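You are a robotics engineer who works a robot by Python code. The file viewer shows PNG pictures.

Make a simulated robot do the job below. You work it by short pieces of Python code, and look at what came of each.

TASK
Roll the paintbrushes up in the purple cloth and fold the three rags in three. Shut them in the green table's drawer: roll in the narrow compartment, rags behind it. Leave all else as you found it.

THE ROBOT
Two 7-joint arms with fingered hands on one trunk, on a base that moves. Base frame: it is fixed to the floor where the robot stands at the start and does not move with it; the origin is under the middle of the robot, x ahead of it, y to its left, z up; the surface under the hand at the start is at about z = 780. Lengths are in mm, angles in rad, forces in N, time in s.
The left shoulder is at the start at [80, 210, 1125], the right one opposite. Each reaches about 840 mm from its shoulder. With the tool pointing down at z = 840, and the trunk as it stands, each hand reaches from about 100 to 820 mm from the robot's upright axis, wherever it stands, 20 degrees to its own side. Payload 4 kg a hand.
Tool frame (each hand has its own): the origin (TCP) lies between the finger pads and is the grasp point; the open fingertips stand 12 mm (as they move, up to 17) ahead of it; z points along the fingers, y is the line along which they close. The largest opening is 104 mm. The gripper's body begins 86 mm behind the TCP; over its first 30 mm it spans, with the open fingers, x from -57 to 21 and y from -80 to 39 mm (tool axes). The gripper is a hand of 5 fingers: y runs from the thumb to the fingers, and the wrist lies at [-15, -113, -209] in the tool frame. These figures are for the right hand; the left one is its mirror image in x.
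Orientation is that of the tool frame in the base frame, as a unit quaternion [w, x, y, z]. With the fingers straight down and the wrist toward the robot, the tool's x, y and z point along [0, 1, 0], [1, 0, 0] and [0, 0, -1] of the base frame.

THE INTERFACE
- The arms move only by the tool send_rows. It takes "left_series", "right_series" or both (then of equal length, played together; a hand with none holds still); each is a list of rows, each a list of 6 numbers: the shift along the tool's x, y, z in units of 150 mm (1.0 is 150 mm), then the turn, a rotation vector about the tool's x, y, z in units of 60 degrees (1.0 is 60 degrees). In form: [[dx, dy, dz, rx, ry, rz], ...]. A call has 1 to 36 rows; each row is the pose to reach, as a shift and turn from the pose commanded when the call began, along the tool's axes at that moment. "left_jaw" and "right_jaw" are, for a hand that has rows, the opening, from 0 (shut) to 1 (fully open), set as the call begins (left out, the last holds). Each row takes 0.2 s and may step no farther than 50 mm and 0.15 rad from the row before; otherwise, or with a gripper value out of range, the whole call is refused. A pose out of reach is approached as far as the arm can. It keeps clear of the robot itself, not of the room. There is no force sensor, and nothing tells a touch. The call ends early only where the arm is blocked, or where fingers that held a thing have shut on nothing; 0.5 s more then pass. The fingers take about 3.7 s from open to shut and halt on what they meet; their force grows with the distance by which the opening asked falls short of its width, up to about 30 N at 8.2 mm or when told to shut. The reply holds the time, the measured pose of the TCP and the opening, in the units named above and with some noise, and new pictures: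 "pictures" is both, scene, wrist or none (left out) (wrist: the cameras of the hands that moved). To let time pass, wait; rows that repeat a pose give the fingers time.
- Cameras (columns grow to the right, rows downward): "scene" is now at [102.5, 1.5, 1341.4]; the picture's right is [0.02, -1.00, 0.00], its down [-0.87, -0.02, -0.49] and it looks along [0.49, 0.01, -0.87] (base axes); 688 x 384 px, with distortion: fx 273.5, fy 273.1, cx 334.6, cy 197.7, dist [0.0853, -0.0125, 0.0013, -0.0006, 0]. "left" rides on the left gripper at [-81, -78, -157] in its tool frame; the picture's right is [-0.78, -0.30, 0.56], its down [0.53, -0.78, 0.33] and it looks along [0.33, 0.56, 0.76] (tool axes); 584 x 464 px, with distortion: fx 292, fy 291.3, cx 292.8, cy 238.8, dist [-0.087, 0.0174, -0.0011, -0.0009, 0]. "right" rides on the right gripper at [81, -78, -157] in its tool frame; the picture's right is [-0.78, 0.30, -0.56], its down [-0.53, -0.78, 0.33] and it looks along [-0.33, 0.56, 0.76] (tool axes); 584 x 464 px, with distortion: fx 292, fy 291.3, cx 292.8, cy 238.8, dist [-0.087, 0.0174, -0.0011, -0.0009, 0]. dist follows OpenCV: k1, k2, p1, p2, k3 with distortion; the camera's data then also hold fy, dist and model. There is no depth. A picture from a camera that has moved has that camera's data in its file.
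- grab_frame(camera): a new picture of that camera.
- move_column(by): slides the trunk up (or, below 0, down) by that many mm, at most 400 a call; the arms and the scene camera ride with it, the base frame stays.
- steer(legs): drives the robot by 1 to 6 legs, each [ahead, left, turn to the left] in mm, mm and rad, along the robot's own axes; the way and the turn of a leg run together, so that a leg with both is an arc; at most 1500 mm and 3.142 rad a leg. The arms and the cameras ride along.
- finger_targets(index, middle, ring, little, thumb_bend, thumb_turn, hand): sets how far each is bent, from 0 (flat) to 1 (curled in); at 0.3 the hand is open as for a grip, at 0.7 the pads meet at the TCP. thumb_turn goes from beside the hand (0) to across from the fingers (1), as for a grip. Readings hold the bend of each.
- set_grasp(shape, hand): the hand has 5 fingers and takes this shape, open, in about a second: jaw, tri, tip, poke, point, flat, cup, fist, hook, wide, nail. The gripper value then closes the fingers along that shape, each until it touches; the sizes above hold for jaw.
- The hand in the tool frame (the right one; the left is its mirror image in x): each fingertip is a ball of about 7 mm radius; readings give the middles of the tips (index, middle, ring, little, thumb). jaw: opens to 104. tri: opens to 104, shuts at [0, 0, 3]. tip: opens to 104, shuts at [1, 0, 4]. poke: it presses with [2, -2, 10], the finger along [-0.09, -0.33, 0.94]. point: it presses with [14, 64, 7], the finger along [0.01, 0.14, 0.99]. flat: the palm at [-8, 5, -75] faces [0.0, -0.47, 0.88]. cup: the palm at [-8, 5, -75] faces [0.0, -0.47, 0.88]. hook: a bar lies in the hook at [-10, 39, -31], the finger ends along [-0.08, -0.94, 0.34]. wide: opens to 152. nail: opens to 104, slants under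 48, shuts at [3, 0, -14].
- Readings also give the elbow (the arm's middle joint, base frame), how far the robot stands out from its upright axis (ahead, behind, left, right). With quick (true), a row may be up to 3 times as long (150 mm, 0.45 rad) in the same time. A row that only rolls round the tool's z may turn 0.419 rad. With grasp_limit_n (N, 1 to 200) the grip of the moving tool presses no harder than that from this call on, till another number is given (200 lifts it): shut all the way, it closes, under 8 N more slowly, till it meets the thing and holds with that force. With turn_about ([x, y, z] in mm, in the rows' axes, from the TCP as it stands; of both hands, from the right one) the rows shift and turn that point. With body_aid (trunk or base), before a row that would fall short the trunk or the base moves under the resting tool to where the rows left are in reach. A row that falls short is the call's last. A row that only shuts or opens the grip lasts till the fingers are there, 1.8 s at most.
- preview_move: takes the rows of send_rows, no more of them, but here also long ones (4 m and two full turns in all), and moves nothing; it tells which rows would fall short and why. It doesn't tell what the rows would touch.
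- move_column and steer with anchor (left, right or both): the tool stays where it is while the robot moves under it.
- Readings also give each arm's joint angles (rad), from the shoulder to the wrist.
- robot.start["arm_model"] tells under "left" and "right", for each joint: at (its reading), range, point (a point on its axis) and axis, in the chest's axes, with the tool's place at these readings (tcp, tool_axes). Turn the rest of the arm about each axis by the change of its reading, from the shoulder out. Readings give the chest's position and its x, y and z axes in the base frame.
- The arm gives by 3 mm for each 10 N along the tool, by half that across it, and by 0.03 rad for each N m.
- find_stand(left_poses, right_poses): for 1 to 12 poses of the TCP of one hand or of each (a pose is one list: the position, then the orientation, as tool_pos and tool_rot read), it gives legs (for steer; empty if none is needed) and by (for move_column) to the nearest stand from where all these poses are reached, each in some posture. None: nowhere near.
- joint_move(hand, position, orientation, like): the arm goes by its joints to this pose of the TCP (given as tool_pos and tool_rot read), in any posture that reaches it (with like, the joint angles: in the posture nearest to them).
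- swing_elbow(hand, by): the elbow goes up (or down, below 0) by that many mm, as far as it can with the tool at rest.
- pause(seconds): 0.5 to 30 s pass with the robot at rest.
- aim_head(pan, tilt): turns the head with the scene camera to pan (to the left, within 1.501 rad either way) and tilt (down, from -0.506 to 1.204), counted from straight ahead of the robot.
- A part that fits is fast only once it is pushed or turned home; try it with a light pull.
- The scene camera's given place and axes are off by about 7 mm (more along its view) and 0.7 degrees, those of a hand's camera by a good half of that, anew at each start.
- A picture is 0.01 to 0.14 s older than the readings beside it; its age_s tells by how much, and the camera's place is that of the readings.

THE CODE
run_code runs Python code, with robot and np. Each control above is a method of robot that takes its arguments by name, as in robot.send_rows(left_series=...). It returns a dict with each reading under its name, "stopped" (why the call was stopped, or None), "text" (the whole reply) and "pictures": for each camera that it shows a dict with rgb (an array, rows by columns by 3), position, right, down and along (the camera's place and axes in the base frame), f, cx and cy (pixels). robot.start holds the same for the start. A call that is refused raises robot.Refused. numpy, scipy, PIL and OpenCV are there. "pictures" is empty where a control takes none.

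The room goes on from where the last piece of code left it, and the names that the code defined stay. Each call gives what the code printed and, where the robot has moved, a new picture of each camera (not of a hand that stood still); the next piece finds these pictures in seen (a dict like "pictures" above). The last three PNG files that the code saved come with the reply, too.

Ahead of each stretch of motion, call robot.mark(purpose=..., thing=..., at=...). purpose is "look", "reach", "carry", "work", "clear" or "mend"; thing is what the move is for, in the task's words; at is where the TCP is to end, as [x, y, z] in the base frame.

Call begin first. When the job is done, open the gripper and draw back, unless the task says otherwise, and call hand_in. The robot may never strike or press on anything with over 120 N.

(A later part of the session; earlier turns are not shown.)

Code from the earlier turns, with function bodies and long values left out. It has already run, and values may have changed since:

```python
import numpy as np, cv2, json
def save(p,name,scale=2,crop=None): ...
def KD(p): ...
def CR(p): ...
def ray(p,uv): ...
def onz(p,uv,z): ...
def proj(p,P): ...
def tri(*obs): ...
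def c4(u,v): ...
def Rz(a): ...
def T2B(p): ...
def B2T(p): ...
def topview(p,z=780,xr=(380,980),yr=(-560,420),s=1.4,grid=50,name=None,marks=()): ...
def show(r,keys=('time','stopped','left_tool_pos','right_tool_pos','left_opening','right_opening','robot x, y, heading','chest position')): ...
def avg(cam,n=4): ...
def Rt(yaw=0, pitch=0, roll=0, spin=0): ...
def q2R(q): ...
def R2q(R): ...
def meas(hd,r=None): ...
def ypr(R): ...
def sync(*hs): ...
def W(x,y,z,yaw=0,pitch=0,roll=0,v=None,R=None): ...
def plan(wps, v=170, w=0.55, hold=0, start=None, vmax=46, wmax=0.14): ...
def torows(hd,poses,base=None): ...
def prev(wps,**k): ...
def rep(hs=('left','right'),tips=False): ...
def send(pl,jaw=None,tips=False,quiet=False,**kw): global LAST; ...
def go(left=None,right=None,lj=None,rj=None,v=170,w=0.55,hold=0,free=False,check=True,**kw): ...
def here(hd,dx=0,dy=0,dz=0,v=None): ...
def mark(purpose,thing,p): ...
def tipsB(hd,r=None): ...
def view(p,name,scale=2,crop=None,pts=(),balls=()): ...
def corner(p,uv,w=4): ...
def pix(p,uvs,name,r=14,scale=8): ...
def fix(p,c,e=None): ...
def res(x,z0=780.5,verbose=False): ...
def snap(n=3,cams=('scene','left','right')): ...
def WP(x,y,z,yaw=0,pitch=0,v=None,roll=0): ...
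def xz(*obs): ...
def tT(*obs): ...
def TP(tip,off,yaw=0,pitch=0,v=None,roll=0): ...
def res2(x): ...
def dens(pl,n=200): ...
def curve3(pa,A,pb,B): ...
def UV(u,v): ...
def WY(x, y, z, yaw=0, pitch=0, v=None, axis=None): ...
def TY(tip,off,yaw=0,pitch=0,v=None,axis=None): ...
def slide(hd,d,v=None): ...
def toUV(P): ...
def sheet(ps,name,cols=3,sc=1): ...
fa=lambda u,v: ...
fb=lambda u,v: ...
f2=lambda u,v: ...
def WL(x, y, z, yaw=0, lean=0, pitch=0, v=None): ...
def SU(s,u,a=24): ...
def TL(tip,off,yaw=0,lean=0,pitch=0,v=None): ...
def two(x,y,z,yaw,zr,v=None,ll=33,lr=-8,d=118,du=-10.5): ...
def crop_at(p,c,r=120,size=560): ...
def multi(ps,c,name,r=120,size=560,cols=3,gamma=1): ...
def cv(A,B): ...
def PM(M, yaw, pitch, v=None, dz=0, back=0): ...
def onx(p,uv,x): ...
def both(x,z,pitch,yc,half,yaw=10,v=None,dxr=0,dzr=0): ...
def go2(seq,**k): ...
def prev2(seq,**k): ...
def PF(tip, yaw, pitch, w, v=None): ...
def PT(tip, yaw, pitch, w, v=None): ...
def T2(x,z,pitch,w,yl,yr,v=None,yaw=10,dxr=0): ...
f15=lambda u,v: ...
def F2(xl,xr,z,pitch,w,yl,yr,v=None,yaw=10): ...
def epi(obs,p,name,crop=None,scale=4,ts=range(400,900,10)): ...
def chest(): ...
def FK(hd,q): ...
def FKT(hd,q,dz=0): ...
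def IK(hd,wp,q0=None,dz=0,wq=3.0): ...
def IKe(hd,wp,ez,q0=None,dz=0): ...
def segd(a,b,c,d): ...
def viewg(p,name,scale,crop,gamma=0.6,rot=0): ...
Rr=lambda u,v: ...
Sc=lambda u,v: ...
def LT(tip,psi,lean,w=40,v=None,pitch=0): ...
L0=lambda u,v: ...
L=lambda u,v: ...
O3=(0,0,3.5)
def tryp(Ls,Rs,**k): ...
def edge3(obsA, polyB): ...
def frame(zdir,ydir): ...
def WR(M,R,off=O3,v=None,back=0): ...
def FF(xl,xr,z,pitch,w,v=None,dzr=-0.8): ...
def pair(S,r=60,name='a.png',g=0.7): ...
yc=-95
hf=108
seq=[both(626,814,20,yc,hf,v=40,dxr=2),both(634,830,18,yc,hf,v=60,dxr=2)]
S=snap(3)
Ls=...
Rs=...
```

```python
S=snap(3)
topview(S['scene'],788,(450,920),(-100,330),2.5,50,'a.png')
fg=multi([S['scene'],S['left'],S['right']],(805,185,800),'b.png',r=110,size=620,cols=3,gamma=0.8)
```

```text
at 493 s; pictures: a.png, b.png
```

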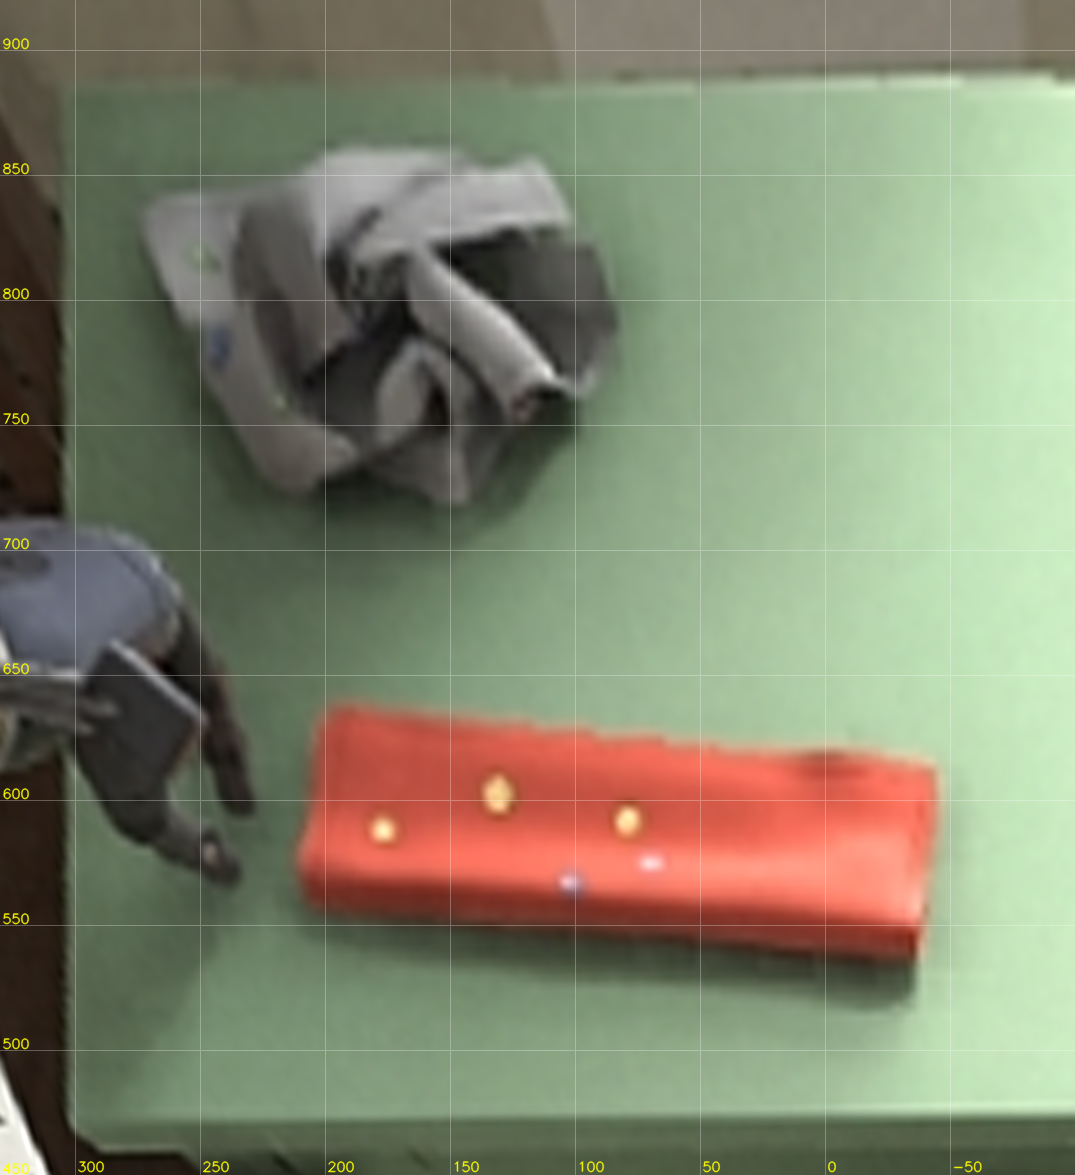

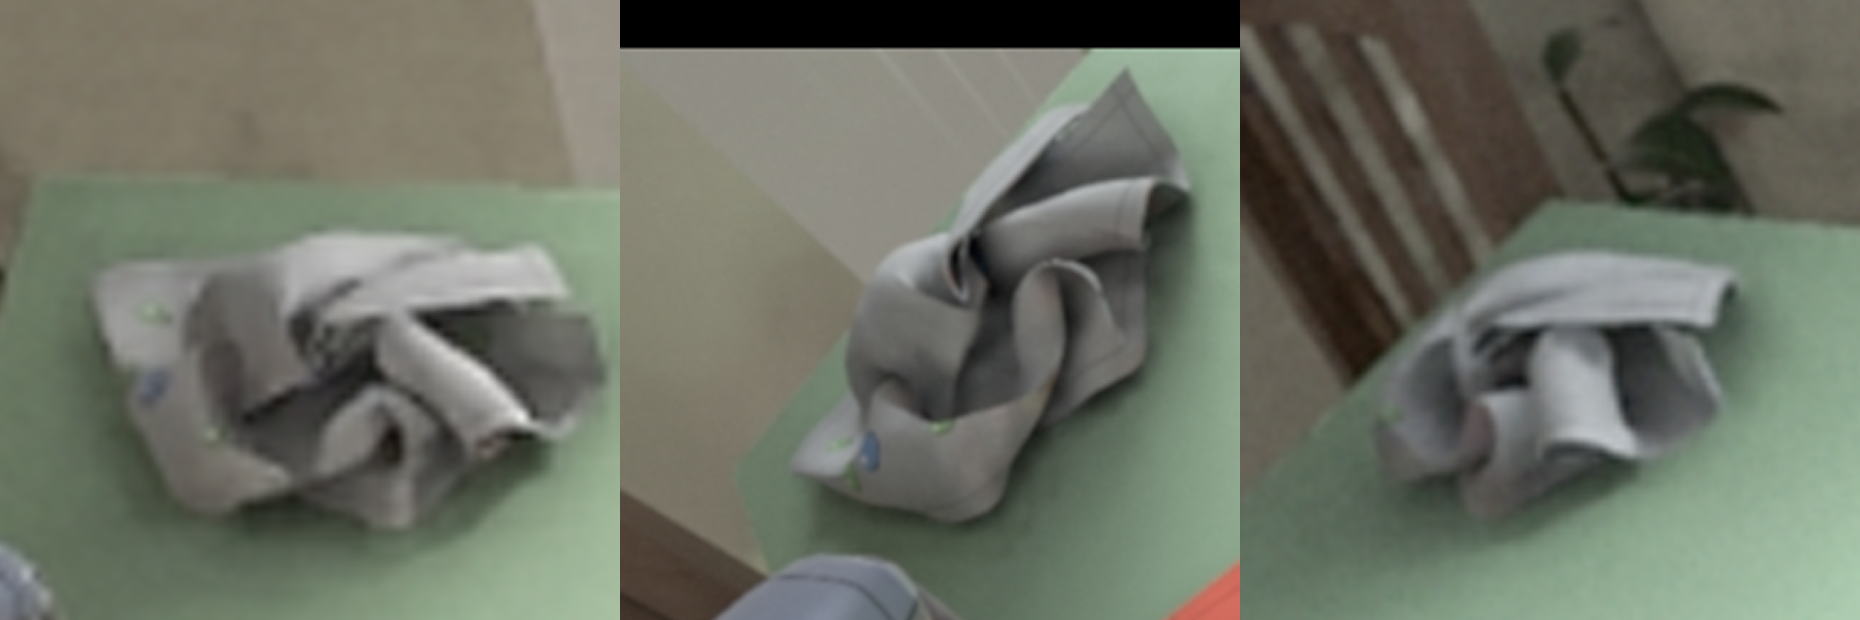

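```python
print('c1',tT(fg(567,296),fg(1127,68),fg(1712,326)))
print('c2',tT(fg(400,525),fg(1120,355)))
Sg=S; fg0=fg
Ls=[PF((602,228,812),-10,6,14,v=70),PF((606,170,812),-10,4,14,v=110),PF((606,162,798),-10,4,14,v=40),PF((606,162,787.3),-10,3,14,v=15),PF((600,185,787.3),-8,3,14,v=45),PF((592,242,787.3),-5,3,14,v=60)]
mark('carry','red rag',Ls[-1]['p'])
go(left=Ls,tips=True)
S=snap(3)
topview(S['scene'],788,(450,920),(-100,330),2.5,50,'a.png');
```

```text
c1 (array([806. ,  87.1, 808. ]), [7.7, 5.9, 2.9])
c2 (array([726.7, 149.8, 782.9]), [2.2, 2.2])
t=497.0 
  left pos [578.3 243.2 792.8] ypr [-5.1  2.9 -0.1] err [ 0.5 -0.1  0.7] open 15.2 q [0.61, 0.41, -0.26, 1.33, 0.37, -1.19, -0.48] elbow [199. 167. 942.]
    tips [[-0.9, 14.3, 3.7], [8.3, -3.3, -46.8], [24.8, -6.6, -55.6], [35.8, -8.3, -61.2], [0.2, -15.0, 3.0]] bend [0.64, 0.93, 0.95, 0.96, 0.64, 1.0]
at 497 s; pictures: scene, left, a.png
```

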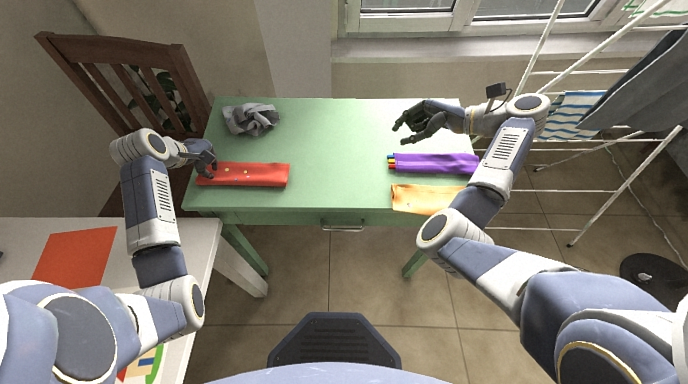

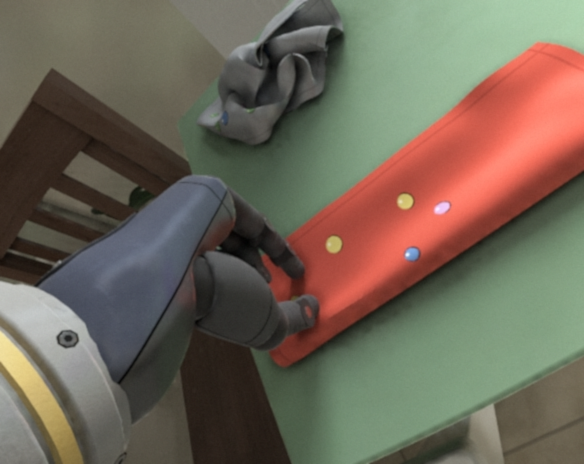

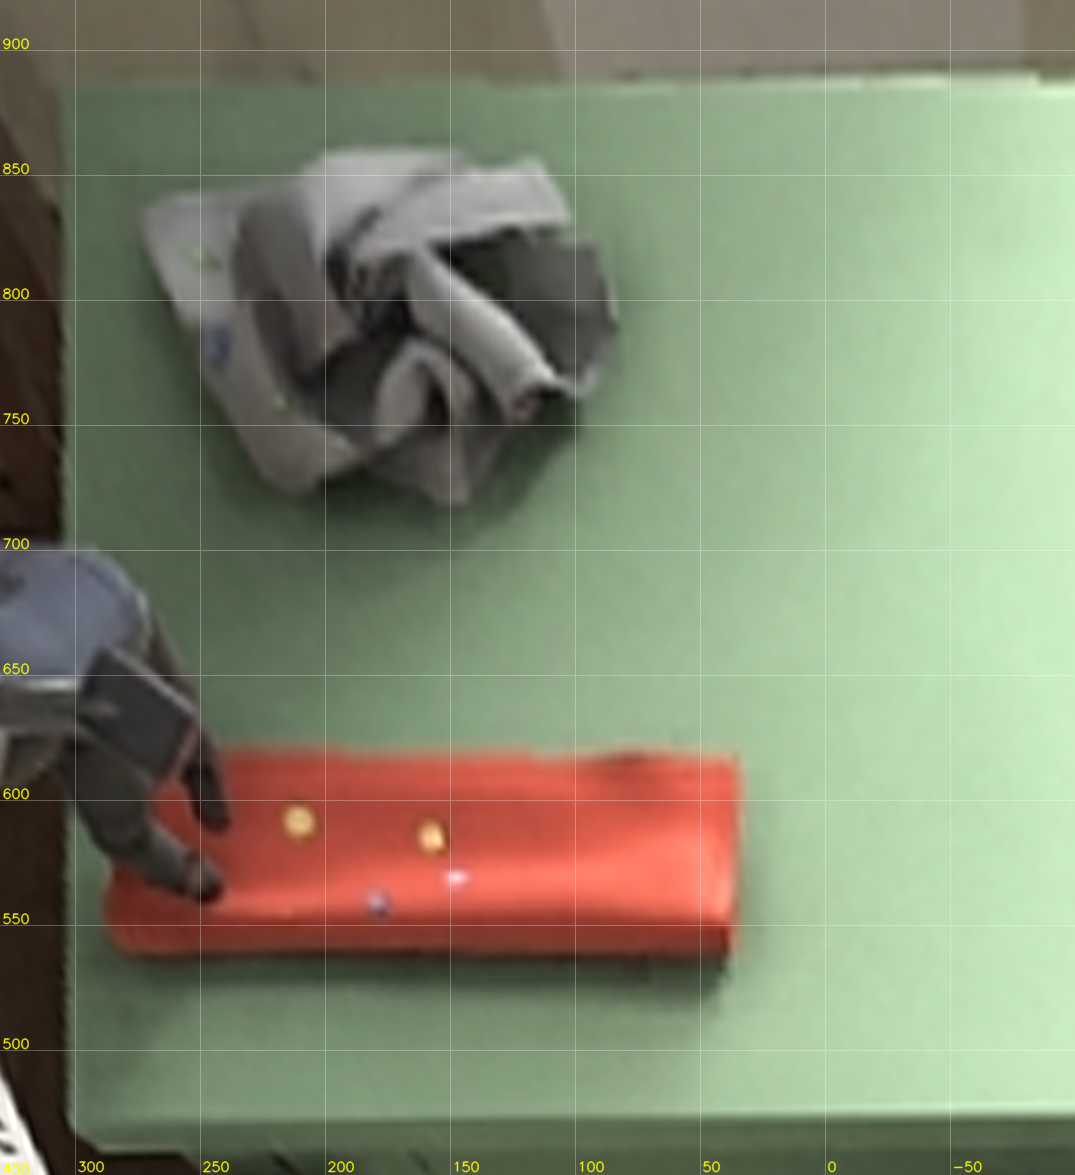

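```python
fg=fg0
print('c1a',tT(fg(592,313),fg(1127,68)))
print('c1b',tT(fg(567,296),fg(1712,326)))
Ls=[here('left',0,0,22,v=50),WL(630,215,860,-8,0,-12,v=130),WL(705,150,880,-10,0,-28,v=130)]
print(prev({'left':Ls})['text'][:60])
mark('reach','gray rag',Ls[-1]['p'])
go(left=Ls,lj=30,tips=True)
S=snap(3)
fg=multi([S['scene'],S['left'],S['right']],(800,160,800),'b.png',r=100,size=620,cols=3,gamma=0.8)
fl=viewg(S['left'],'a.png',4,(200,60,520,340),0.8)
```

```text
c1a (array([798.5,  84. , 810. ]), [0.9, 0.9])
c1b (array([815.2,  96.9, 800.5]), [1.7, 1.7])
every row is in reach
left fingertips at the last pose, as n
t=499.4 
  left pos [704.9 149.8 880.4] ypr [-10.  -28.    0.1] err [-0.1 -0.2  0.4] open 31.5 q [0.41, 0.45, -0.26, 1.3, 0.61, -0.68, -0.54] elbow [220. 154. 946.]
    tips [[0.3, 22.6, 3.9], [8.3, -3.3, -46.8], [24.8, -6.6, -55.6], [35.8, -8.3, -61.2], [0.5, -23.8, 1.8]] bend [0.58, 0.93, 0.95, 0.96, 0.58, 1.0]
at 499 s; pictures: scene, left, b.png, a.png
```

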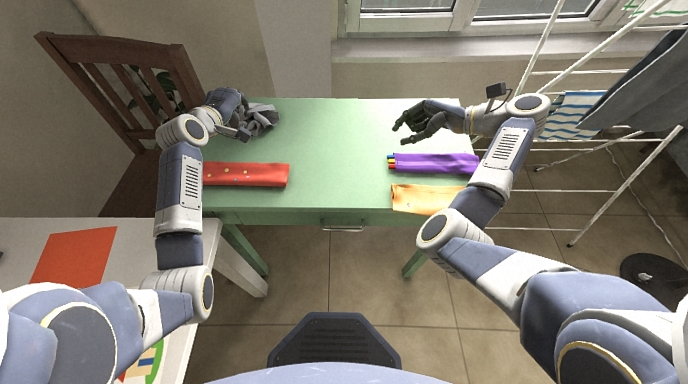

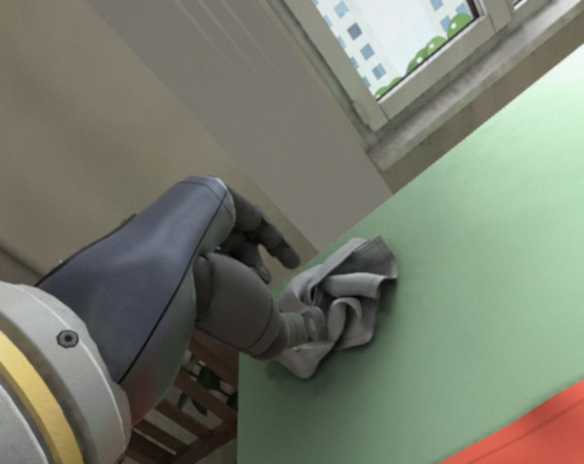

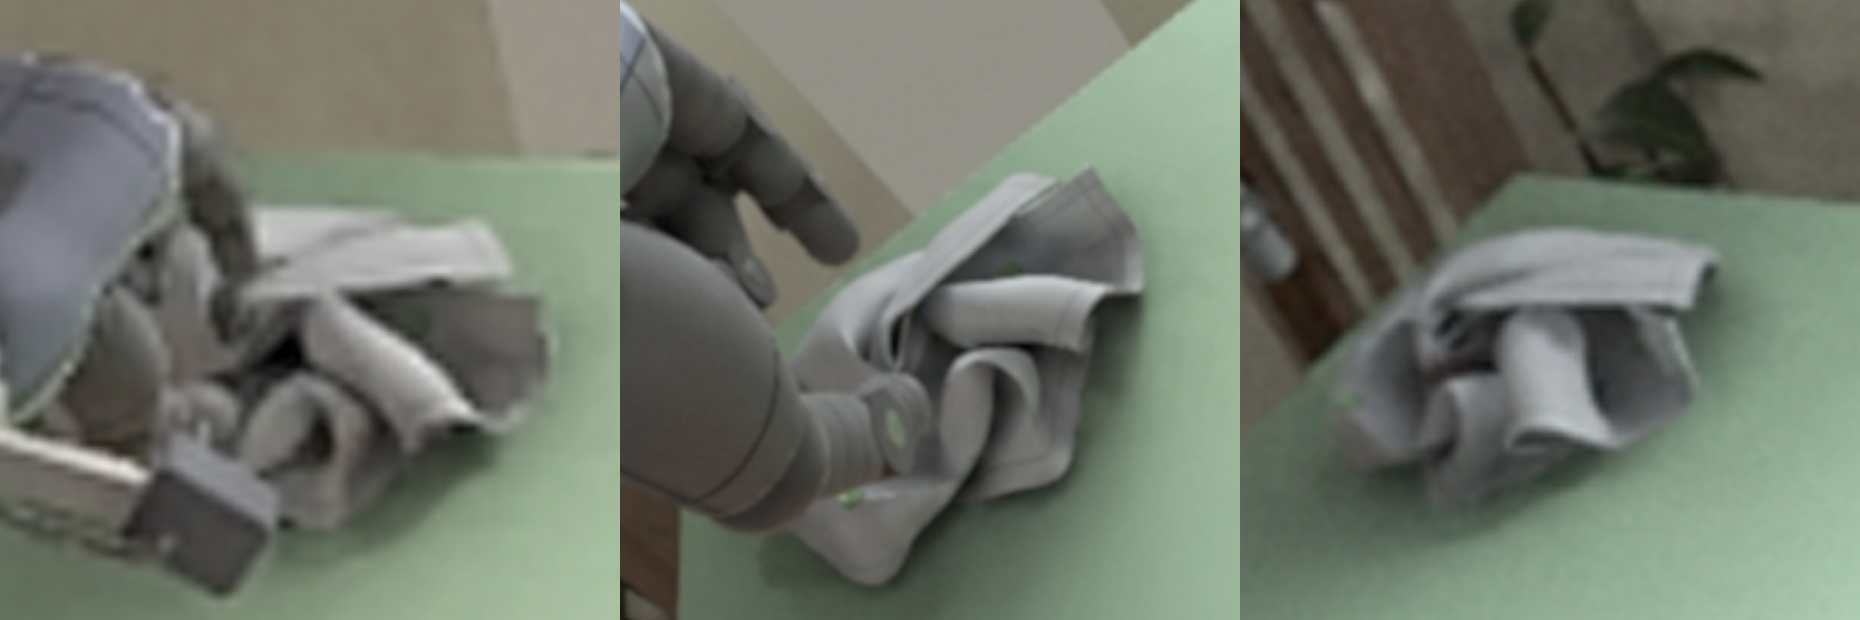

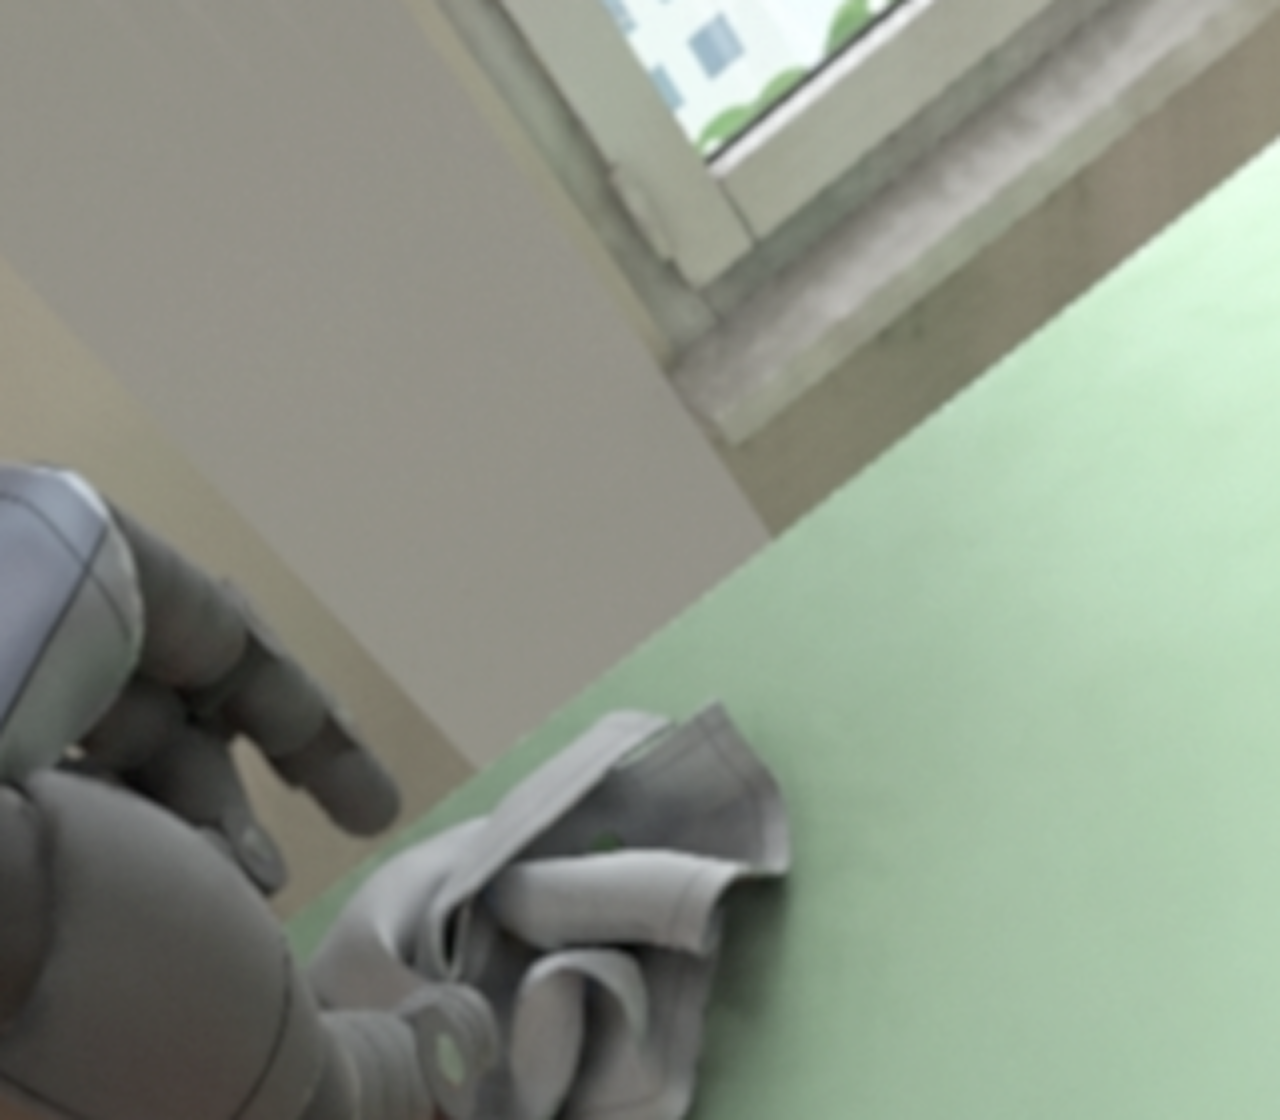

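```python
fq=multi([Sg['scene'],Sg['left'],S['left'],S['right']],(800,100,803),'a.png',r=45,size=600,cols=2,gamma=0.8)
print(B2T(Sg['left']['position']),B2T(S['left']['position']),B2T(S['right']['position']))
```

```text
[500.5 172.1 957. ] [548.8  99.7 983. ] [ 552.9 -368.6 1091.8]
at 499 s; pictures: a.png
```

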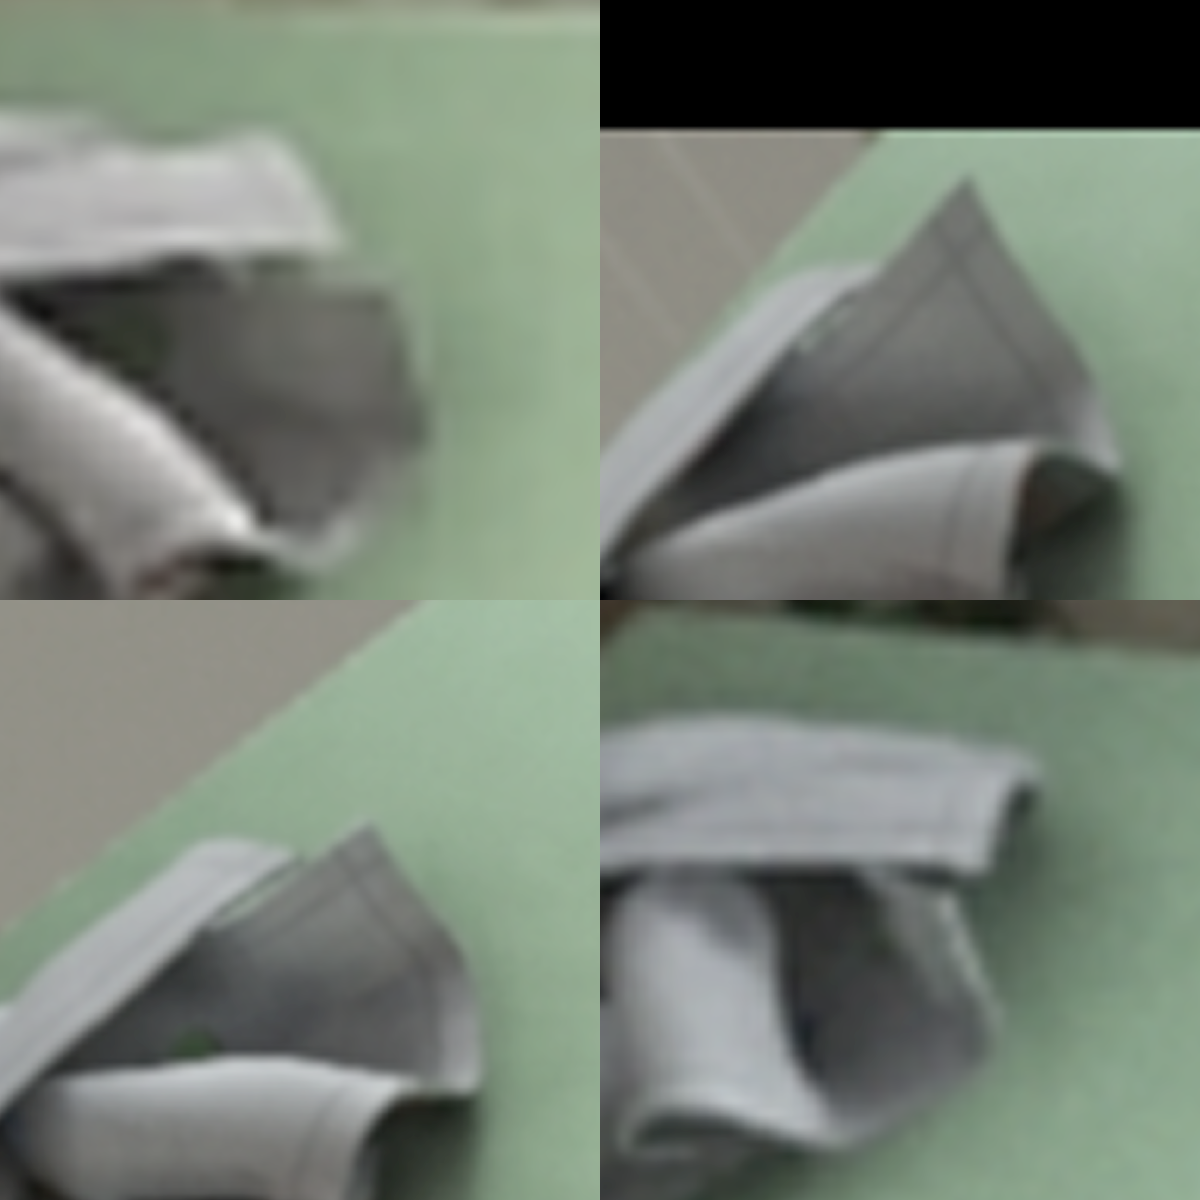

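```python
print('c1a',tT(fq(390,288),fq(970,177),fq(370,822)), tT(fq(390,288),fq(970,177),fq(370,822),fq(945,895)))
print('stitch',tT(fq(955,255),fq(352,868)))
print('Q bend',tT(fq(430,435),fq(1090,385),fq(470,962),fq(997,1040)))
print('Q low',tT(fq(320,565),fq(1118,475),fq(475,1092),fq(840,1145)))
print('c1b',tT(fq(347,247),fq(297,856),fq(985,872)))
print('c1b loop',tT(fq(275,135),fq(1040,770)))
print('P',edge3([fq(930,218),fq(885,265),fq(840,315),fq(800,355)],[fq(370,822),fq(300,868),fq(215,930),fq(170,960)]))
print('P2',edge3([fq(930,218),fq(885,265),fq(840,315),fq(800,355)],[fq(390,288),fq(300,285),fq(230,280),fq(150,275)]))
print('flap edge',edge3([fq(260,880),fq(215,915),fq(150,975),fq(80,1040)],[fq(985,872),fq(850,865),fq(700,868),fq(601,870)]))
```

```text
c1a (array([796.6,  84.1, 810.9]), [1.7, 0.7, 1.2]) (array([798. ,  83.9, 809.9]), [1.9, 0.6, 1.1, 0.3])
stitch (array([802.3,  89.5, 801.2]), [0.1, 0.1])
Q bend (array([793.3,  84.8, 780.3]), [3.4, 2.6, 2.2, 1.7])
Q low (array([763.8,  97.1, 783.3]), [2.2, 0.3, 1.4, 0.5])
c1b (array([814.4,  95.3, 801.5]), [1.8, 0.2, 1.8])
c1b loop (array([843.5, 111.4, 797.4]), [1.7, 1.7])
P [(array([799.1,  90.7, 809.1]), np.float64(0.1)), (array([801.7,  98.6, 808.1]), np.float64(0.1)), (array([801.9, 107.4, 807.9]), np.float64(0.1)), (array([802.4, 115. , 808. ]), np.float64(0.1))]
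P2 [(array([801.2,  90.1, 808.1]), np.float64(0.0)), (array([800.8,  98.8, 808.5]), np.float64(0.0)), (array([802.4, 107.3, 807.7]), np.float64(0.0)), (array([802.4, 115. , 808. ]), np.float64(0.0))]
flap edge [(array([798.8, 102.4, 812.8]), np.float64(0.1)), (array([790.7, 111.3, 818.2]), np.float64(0.0)), (array([786.8, 124.9, 819.3]), np.float64(0.0)), (array([783.4, 139.5, 819.8]), np.float64(0.0))]
at 499 s; pictures: none, as the robot has not moved
```

```python
M=np.array([799.5,95,798.5])
for lean,pitch in ((-30,-15),(-30,-25),(-20,-20),(-20,-30),(-10,-22),(-40,-25)):
    wp=TL(M,O3,-7,lean,pitch); q,e,pL=IK('left',wp)
    print(lean,pitch,q.round(2),round(e,1),pL[5].round(),prev({'left':[wp]})['text'][:90].replace('\n',' '))
```

```text
-30 -15 [-0.   0.9 -0.7  0.4 -0.5 -0.6  0.8] 0.0 [630.  22. 954.] every row is in reach left fingertips at the last pose, as now bent (base frame): [[758.0,
-30 -25 [ 0.   0.9 -0.8  0.4 -0.8 -0.6  1.2] 0.0 [606.  25. 924.] every row is in reach left fingertips at the last pose, as now bent (base frame): [[756.0,
-20 -20 [ 0.   0.8 -0.4  0.5 -0.6 -0.4  0.6] 0.0 [617.  58. 952.] every row is in reach left fingertips at the last pose, as now bent (base frame): [[757.0,
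-20 -30 [ 0.1  0.8 -0.6  0.6 -1.  -0.4  1.2] 0.0 [593.  61. 919.] every row is in reach left fingertips at the last pose, as now bent (base frame): [[756.0,
-10 -22 [-0.   0.8 -0.1  0.6 -0.2 -0.3  0. ] 0.0 [613.  95. 953.] every row is in reach left fingertips at the last pose, as now bent (base frame): [[757.0,
-40 -25 [-0.1  1.  -1.2  0.2 -0.6 -0.7  1.4] 0.0 [610.  -8. 907.] every row is in reach left fingertips at the last pose, as now bent (base frame): [[756.0,
at 499 s; pictures: scene
```

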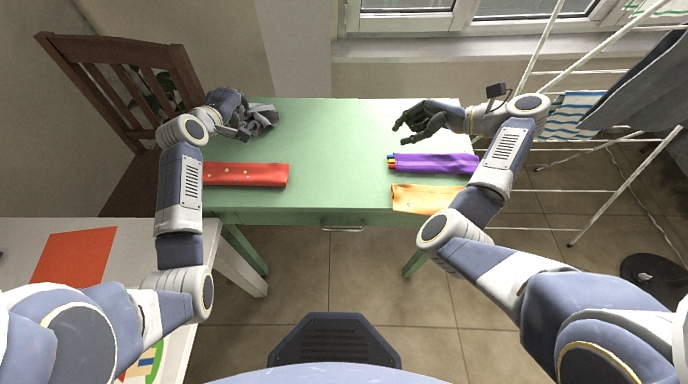

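```python
M=np.array([796.5,95.5,797.5])
Ls=[TL(M+[-20,-12,62],O3,-7,-24,-20,v=120),TL(M+[0,-20,28],O3,-7,-30,-15,v=70),TL(M,O3,-7,-30,-15,v=35)]
print(prev({'left':Ls})['text'][:60])
mark('reach','gray rag corner',Ls[-1]['p'])
go(left=Ls,lj=16,tips=True)
S=snap(3)
fq=multi([S['scene'],S['left'],S['right']],(800,95,803),'a.png',r=45,size=600,cols=3,gamma=0.7)
```

```text
every row is in reach
left fingertips at the last pose, as n
t=503.0 
  left pos [795.   93.5 801.2] ypr [ -6.9 -14.9  30. ] err [-0.5 -0.4  0.8] open 13.7 q [-0.11, 0.88, -0.24, 0.42, -0.81, -0.58, 0.64] elbow [ 337.   86. 1019.]
    tips [[-0.6, 13.7, 4.5], [9.3, -4.1, -47.3], [24.8, -7.1, -55.8], [35.8, -8.3, -61.2], [0.1, -15.6, 3.1]] bend [0.63, 0.93, 0.95, 0.96, 0.65, 1.0]
at 503 s; pictures: scene, left, a.png
```

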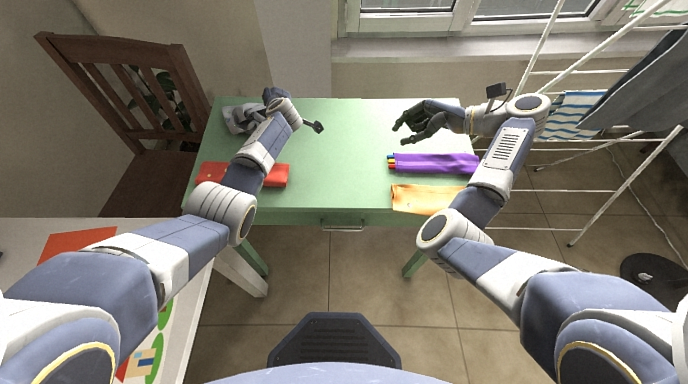

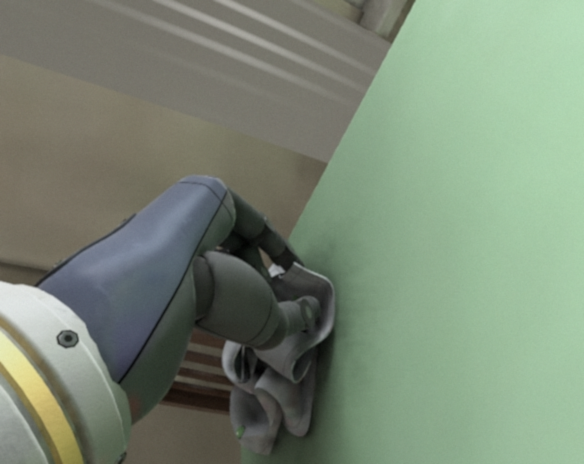

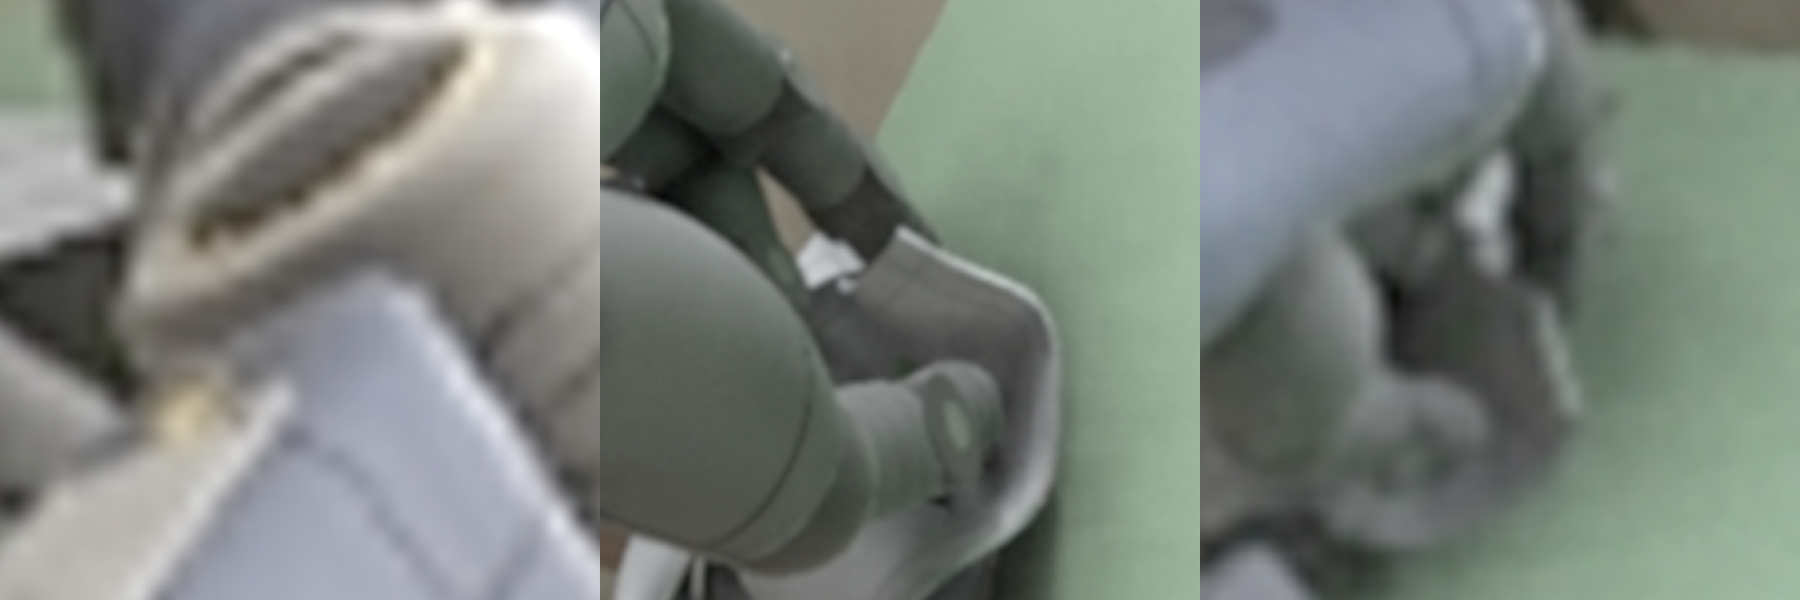

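```python
go(left=[here('left',1,1,-2.5,v=12)],quiet=True)
go(left=[here('left')],lj=0,hold=4,tips=True,grasp_limit_n=15)
S=snap(2)
fq=multi([S['scene'],S['left'],S['right']],(800,95,803),'a.png',r=45,size=600,cols=3,gamma=0.7)
```

```text
t=506.3 
  left pos [796.3  94.1 798.7] ypr [ -7.  -14.8  30. ] err [-0.2 -0.8  0.8] open 0.0 q [-0.11, 0.89, -0.24, 0.4, -0.82, -0.57, 0.66] elbow [ 339.   86. 1021.]
    tips [[-1.8, 6.0, 5.6], [8.5, -3.4, -58.7], [25.2, -4.1, -65.1], [37.1, -5.6, -70.2], [-0.5, -7.3, 3.6]] bend [0.67, 1.0, 1.0, 1.0, 0.7, 1.0]
at 506 s; pictures: scene, left, a.png
```

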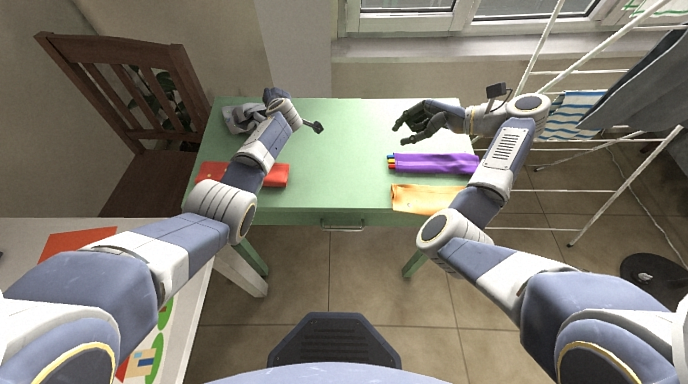

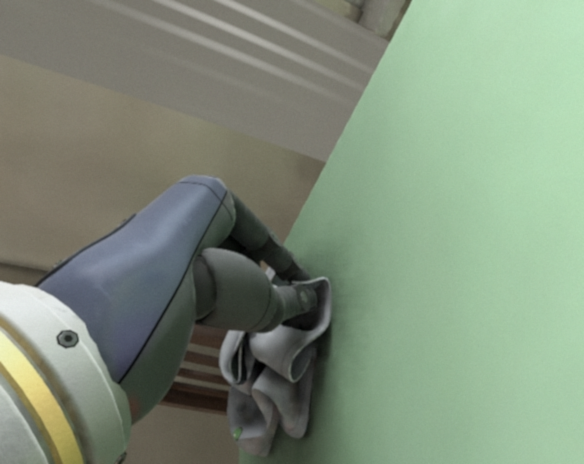

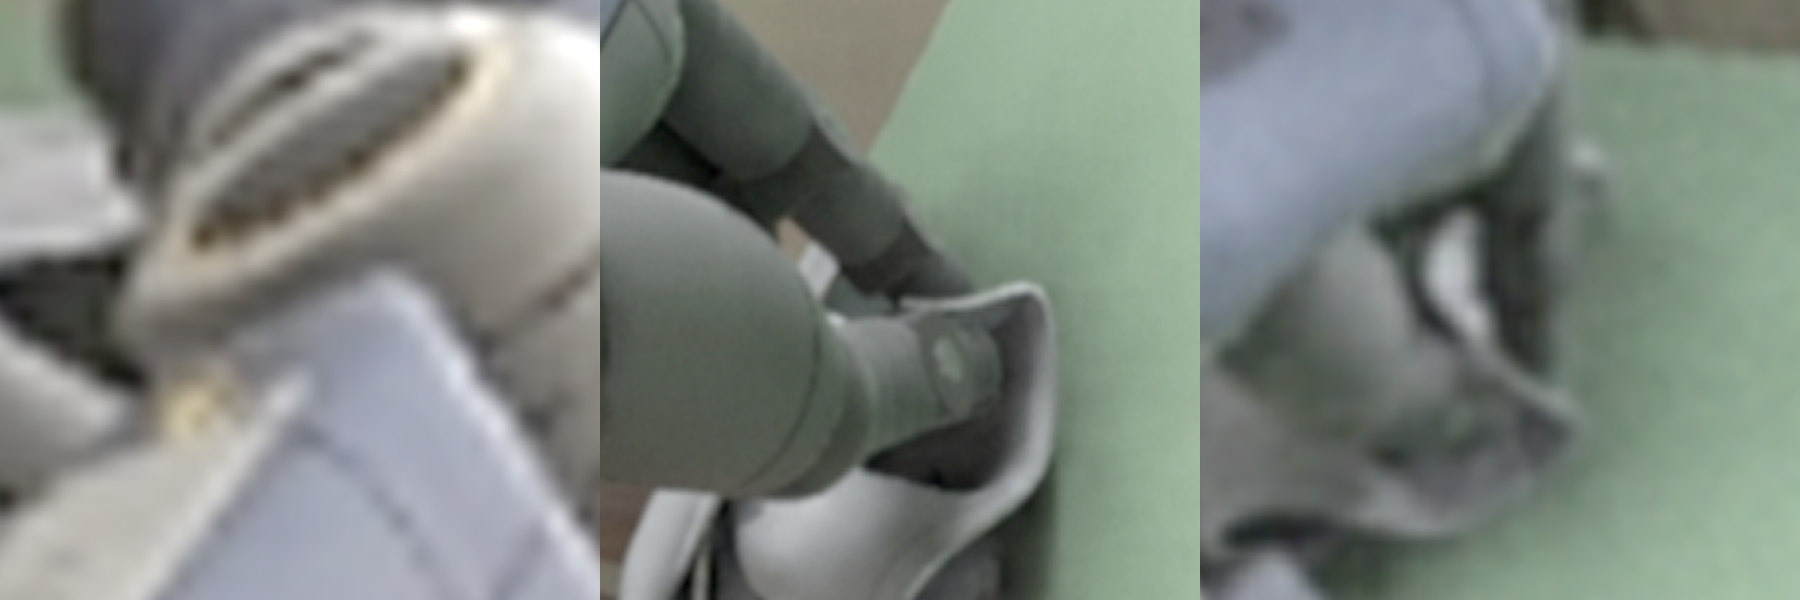

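```python
Ls=[TL((785,75,850),O3,-8,-25,-15,v=90),TL((735,10,990),O3,-14,-5,-14,v=170),TL((670,-30,1110),O3,-20,10,-10,v=150),TL((635,-40,1145),O3,-22,15,-6,v=80)]
t=prev({'left':Ls})['text']; print(t[:200])
if t.startswith('every'):
    mark('carry','gray rag',Ls[-1]['p'])
    go(left=Ls,tips=True)
```

```text
every row is in reach
left fingertips at the last pose, as now bent (base frame): [[624.0, 145.0, 1145.0], [611.0, 172.0, 1203.0], [611.0, 189.0, 1204.0], [611.0, 202.0, 1206.0], [610.0, 147.0, 1144.0
t=510.6 
  left pos [ 634.2  -39.3 1148.8] ypr [-22.2  -5.8 -15. ] err [-0.8 -0.3  0.4] open 0.0 q [-0.11, 1.13, 0.05, 1.41, 0.39, -1.84, -0.0] elbow [ 380.   75. 1078.]
    tips [[-1.3, 4.5, 5.2], [8.5, -3.4, -58.7], [24.8, -5.2, -65.5], [37.1, -5.6, -70.2], [-0.5, -7.3, 3.6]] bend [0.68, 1.0, 1.0, 1.0, 0.7, 1.0]
at 511 s; pictures: scene, left
```

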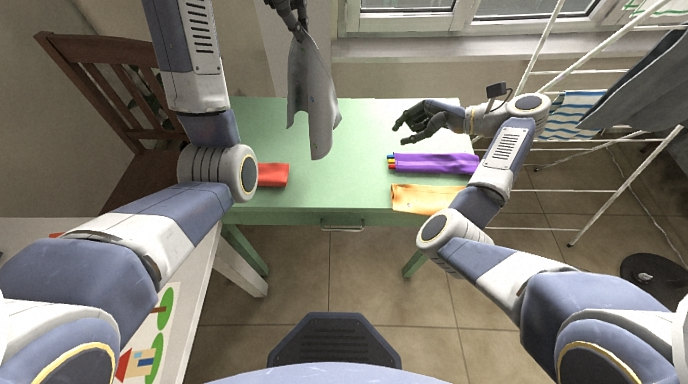

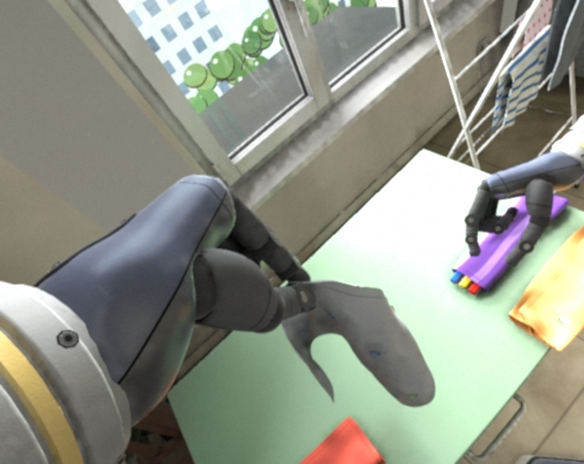

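```python
S=snap(2)
fh=multi([S['scene'],S['right'],S['left']],(635,-40,970),'a.png',r=190,size=600,cols=3)
```

```text
at 515 s; pictures: a.png
```

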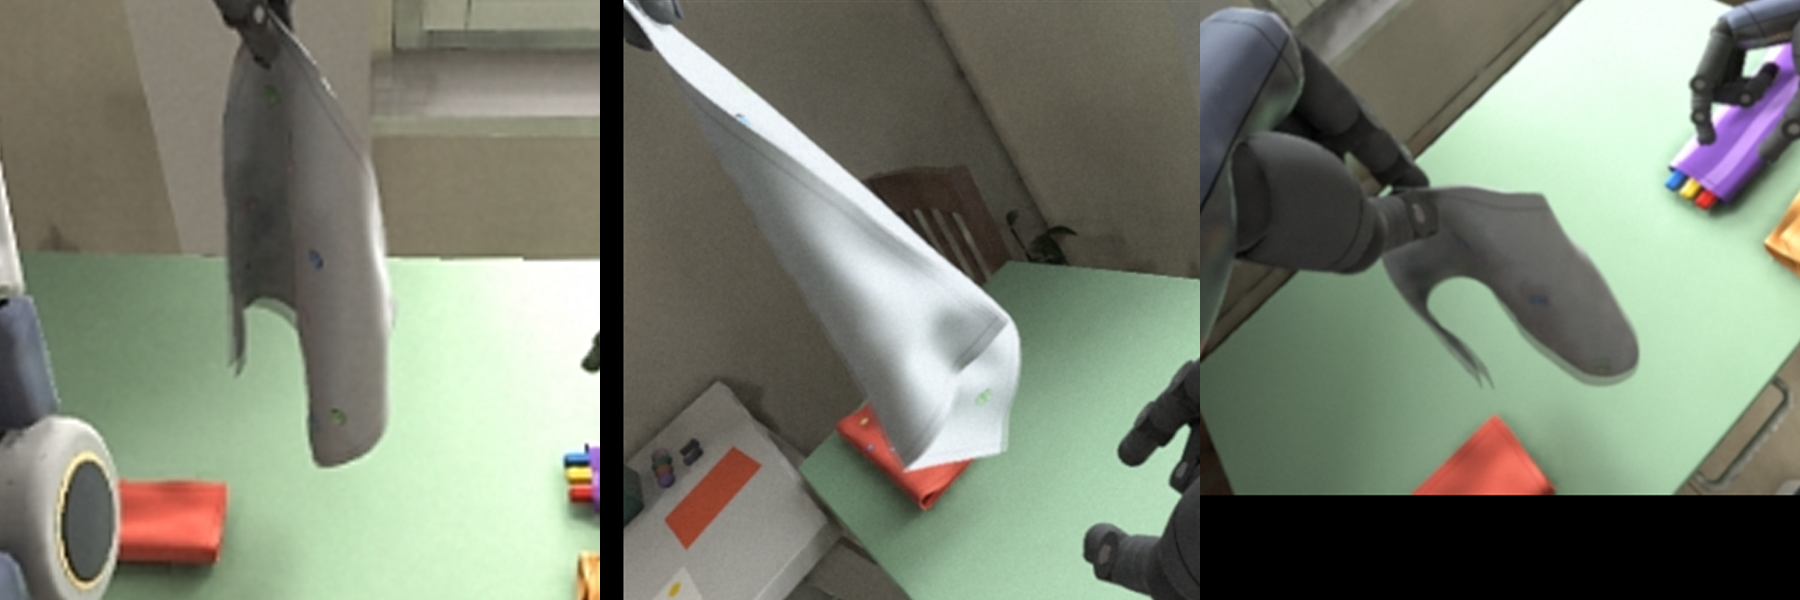

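```python
S=snap(2)
X,e=tT(fh(1007,320),fh(1545,195)); print(X,e)
fh=multi([S['scene'],S['right'],S['left']],X,'a.png',r=75,size=600,cols=3,gamma=1.2)
```

```text
[ 664.5 -119.   951.1] [8.3, 8.3]
at 515 s; pictures: a.png
```

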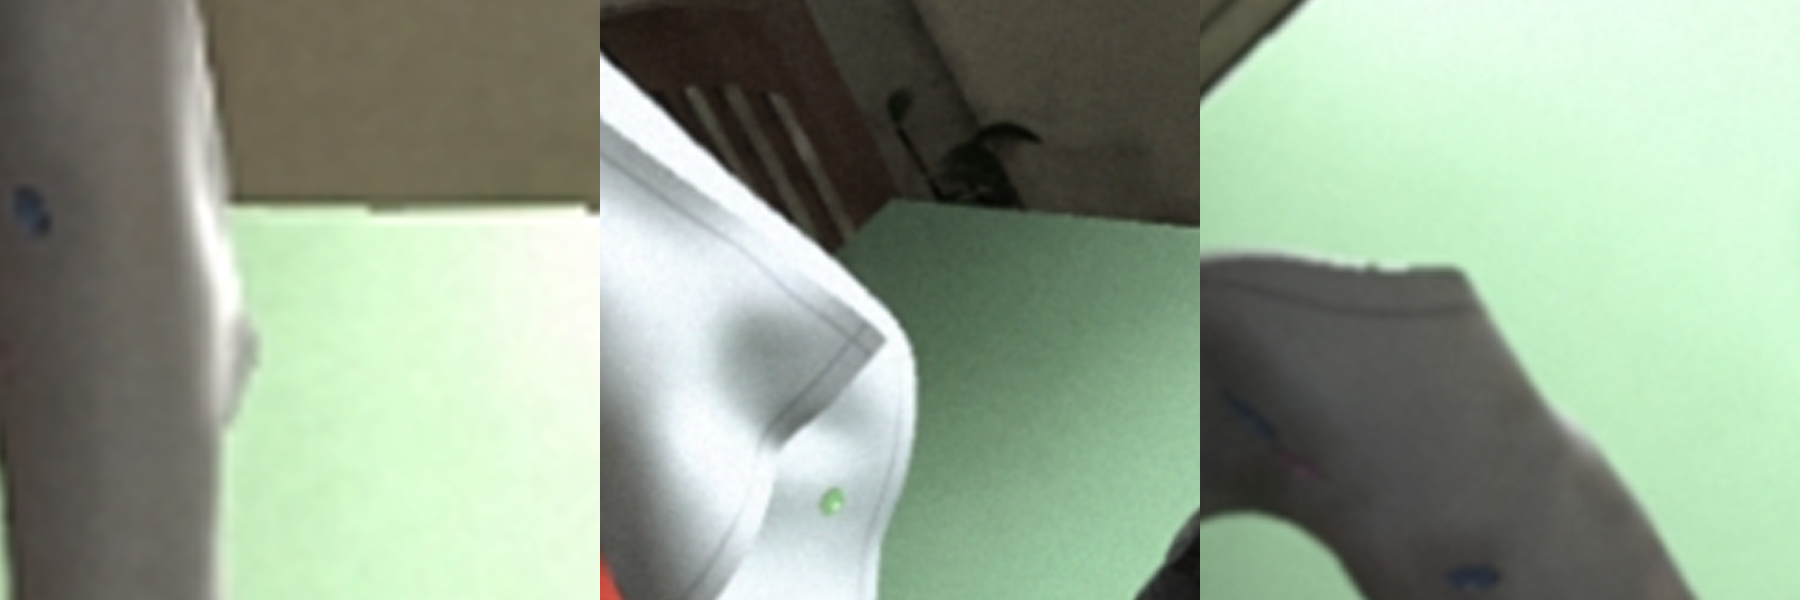

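```python
print(tT(fh(255,350),fh(886,342)))
for yaw in (-67,-77):
  for (x,y) in ((625,-20),(600,0)):
    wp=TL((x,y,1145),O3,yaw,15,-6); q,e,pL=IK('left',wp)
    print(yaw,x,y,q.round(2),round(e,1),pL[3].round(),pL[5].round(),prev({'left':[wp]})['text'][:120].replace('\n',' '))
```

```text
(array([ 659.2, -105.8,  939.4]), [0.7, 0.7])
-67 625 -20 [ 0.1  1.4 -0.   0.9  0.9 -2.  -0.7] 0.0 [ 408.  124. 1139.] [ 637.  130. 1334.] every row is in reach left fingertips at the last pose, as now bent (base frame): [[605.0, 158.0, 1144.0], [616.0, 186.0
-67 600 0 [ 0.2  1.3 -0.2  1.   1.1 -2.  -0.6] 0.0 [ 397.  166. 1124.] [ 612.  150. 1334.] every row is in reach left fingertips at the last pose, as now bent (base frame): [[575.0, 170.0, 1144.0], [586.0, 198.0
-77 625 -20 [ 0.1  1.4 -0.2  0.7  1.1 -2.  -0.8] 0.0 [ 413.  138. 1166.] [ 663.  126. 1334.] every row is in reach left fingertips at the last pose, as now bent (base frame): [[604.0, 158.0, 1144.0], [620.0, 183.0
-77 600 0 [ 0.2  1.4 -0.4  0.8  1.3 -2.  -0.7] 0.0 [ 402.  179. 1150.] [ 638.  146. 1334.] every row is in reach left fingertips at the last pose, as now bent (base frame): [[574.0, 170.0, 1145.0], [590.0, 195.0
at 515 s; pictures: scene
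```

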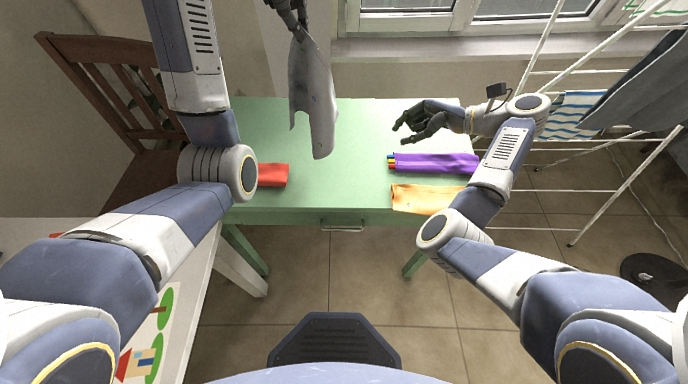

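```python
wp=TL((620,-40,1145),O3,-72,15,-13)
t=prev({'left':[wp]})['text']; print(t[:60])
mark('carry','gray rag',wp['p'])
go(left=[wp],w=0.4,tips=True)
```

```text
every row is in reach
left fingertips at the last pose, as n
t=518.2 
  left pos [ 620.4  -39.4 1148.5] ypr [-72.1 -13.1 -15.1] err [-0.2 -0.4  0.2] open 0.0 q [-0.01, 1.31, 0.14, 0.89, 0.87, -1.99, -0.77] elbow [ 403.   98. 1128.]
    tips [[-1.3, 4.5, 5.2], [8.5, -3.4, -58.7], [24.8, -5.2, -65.5], [37.1, -5.6, -70.2], [-0.5, -7.3, 3.6]] bend [0.67, 1.0, 1.0, 1.0, 0.7, 1.0]
at 518 s; pictures: scene, left
```

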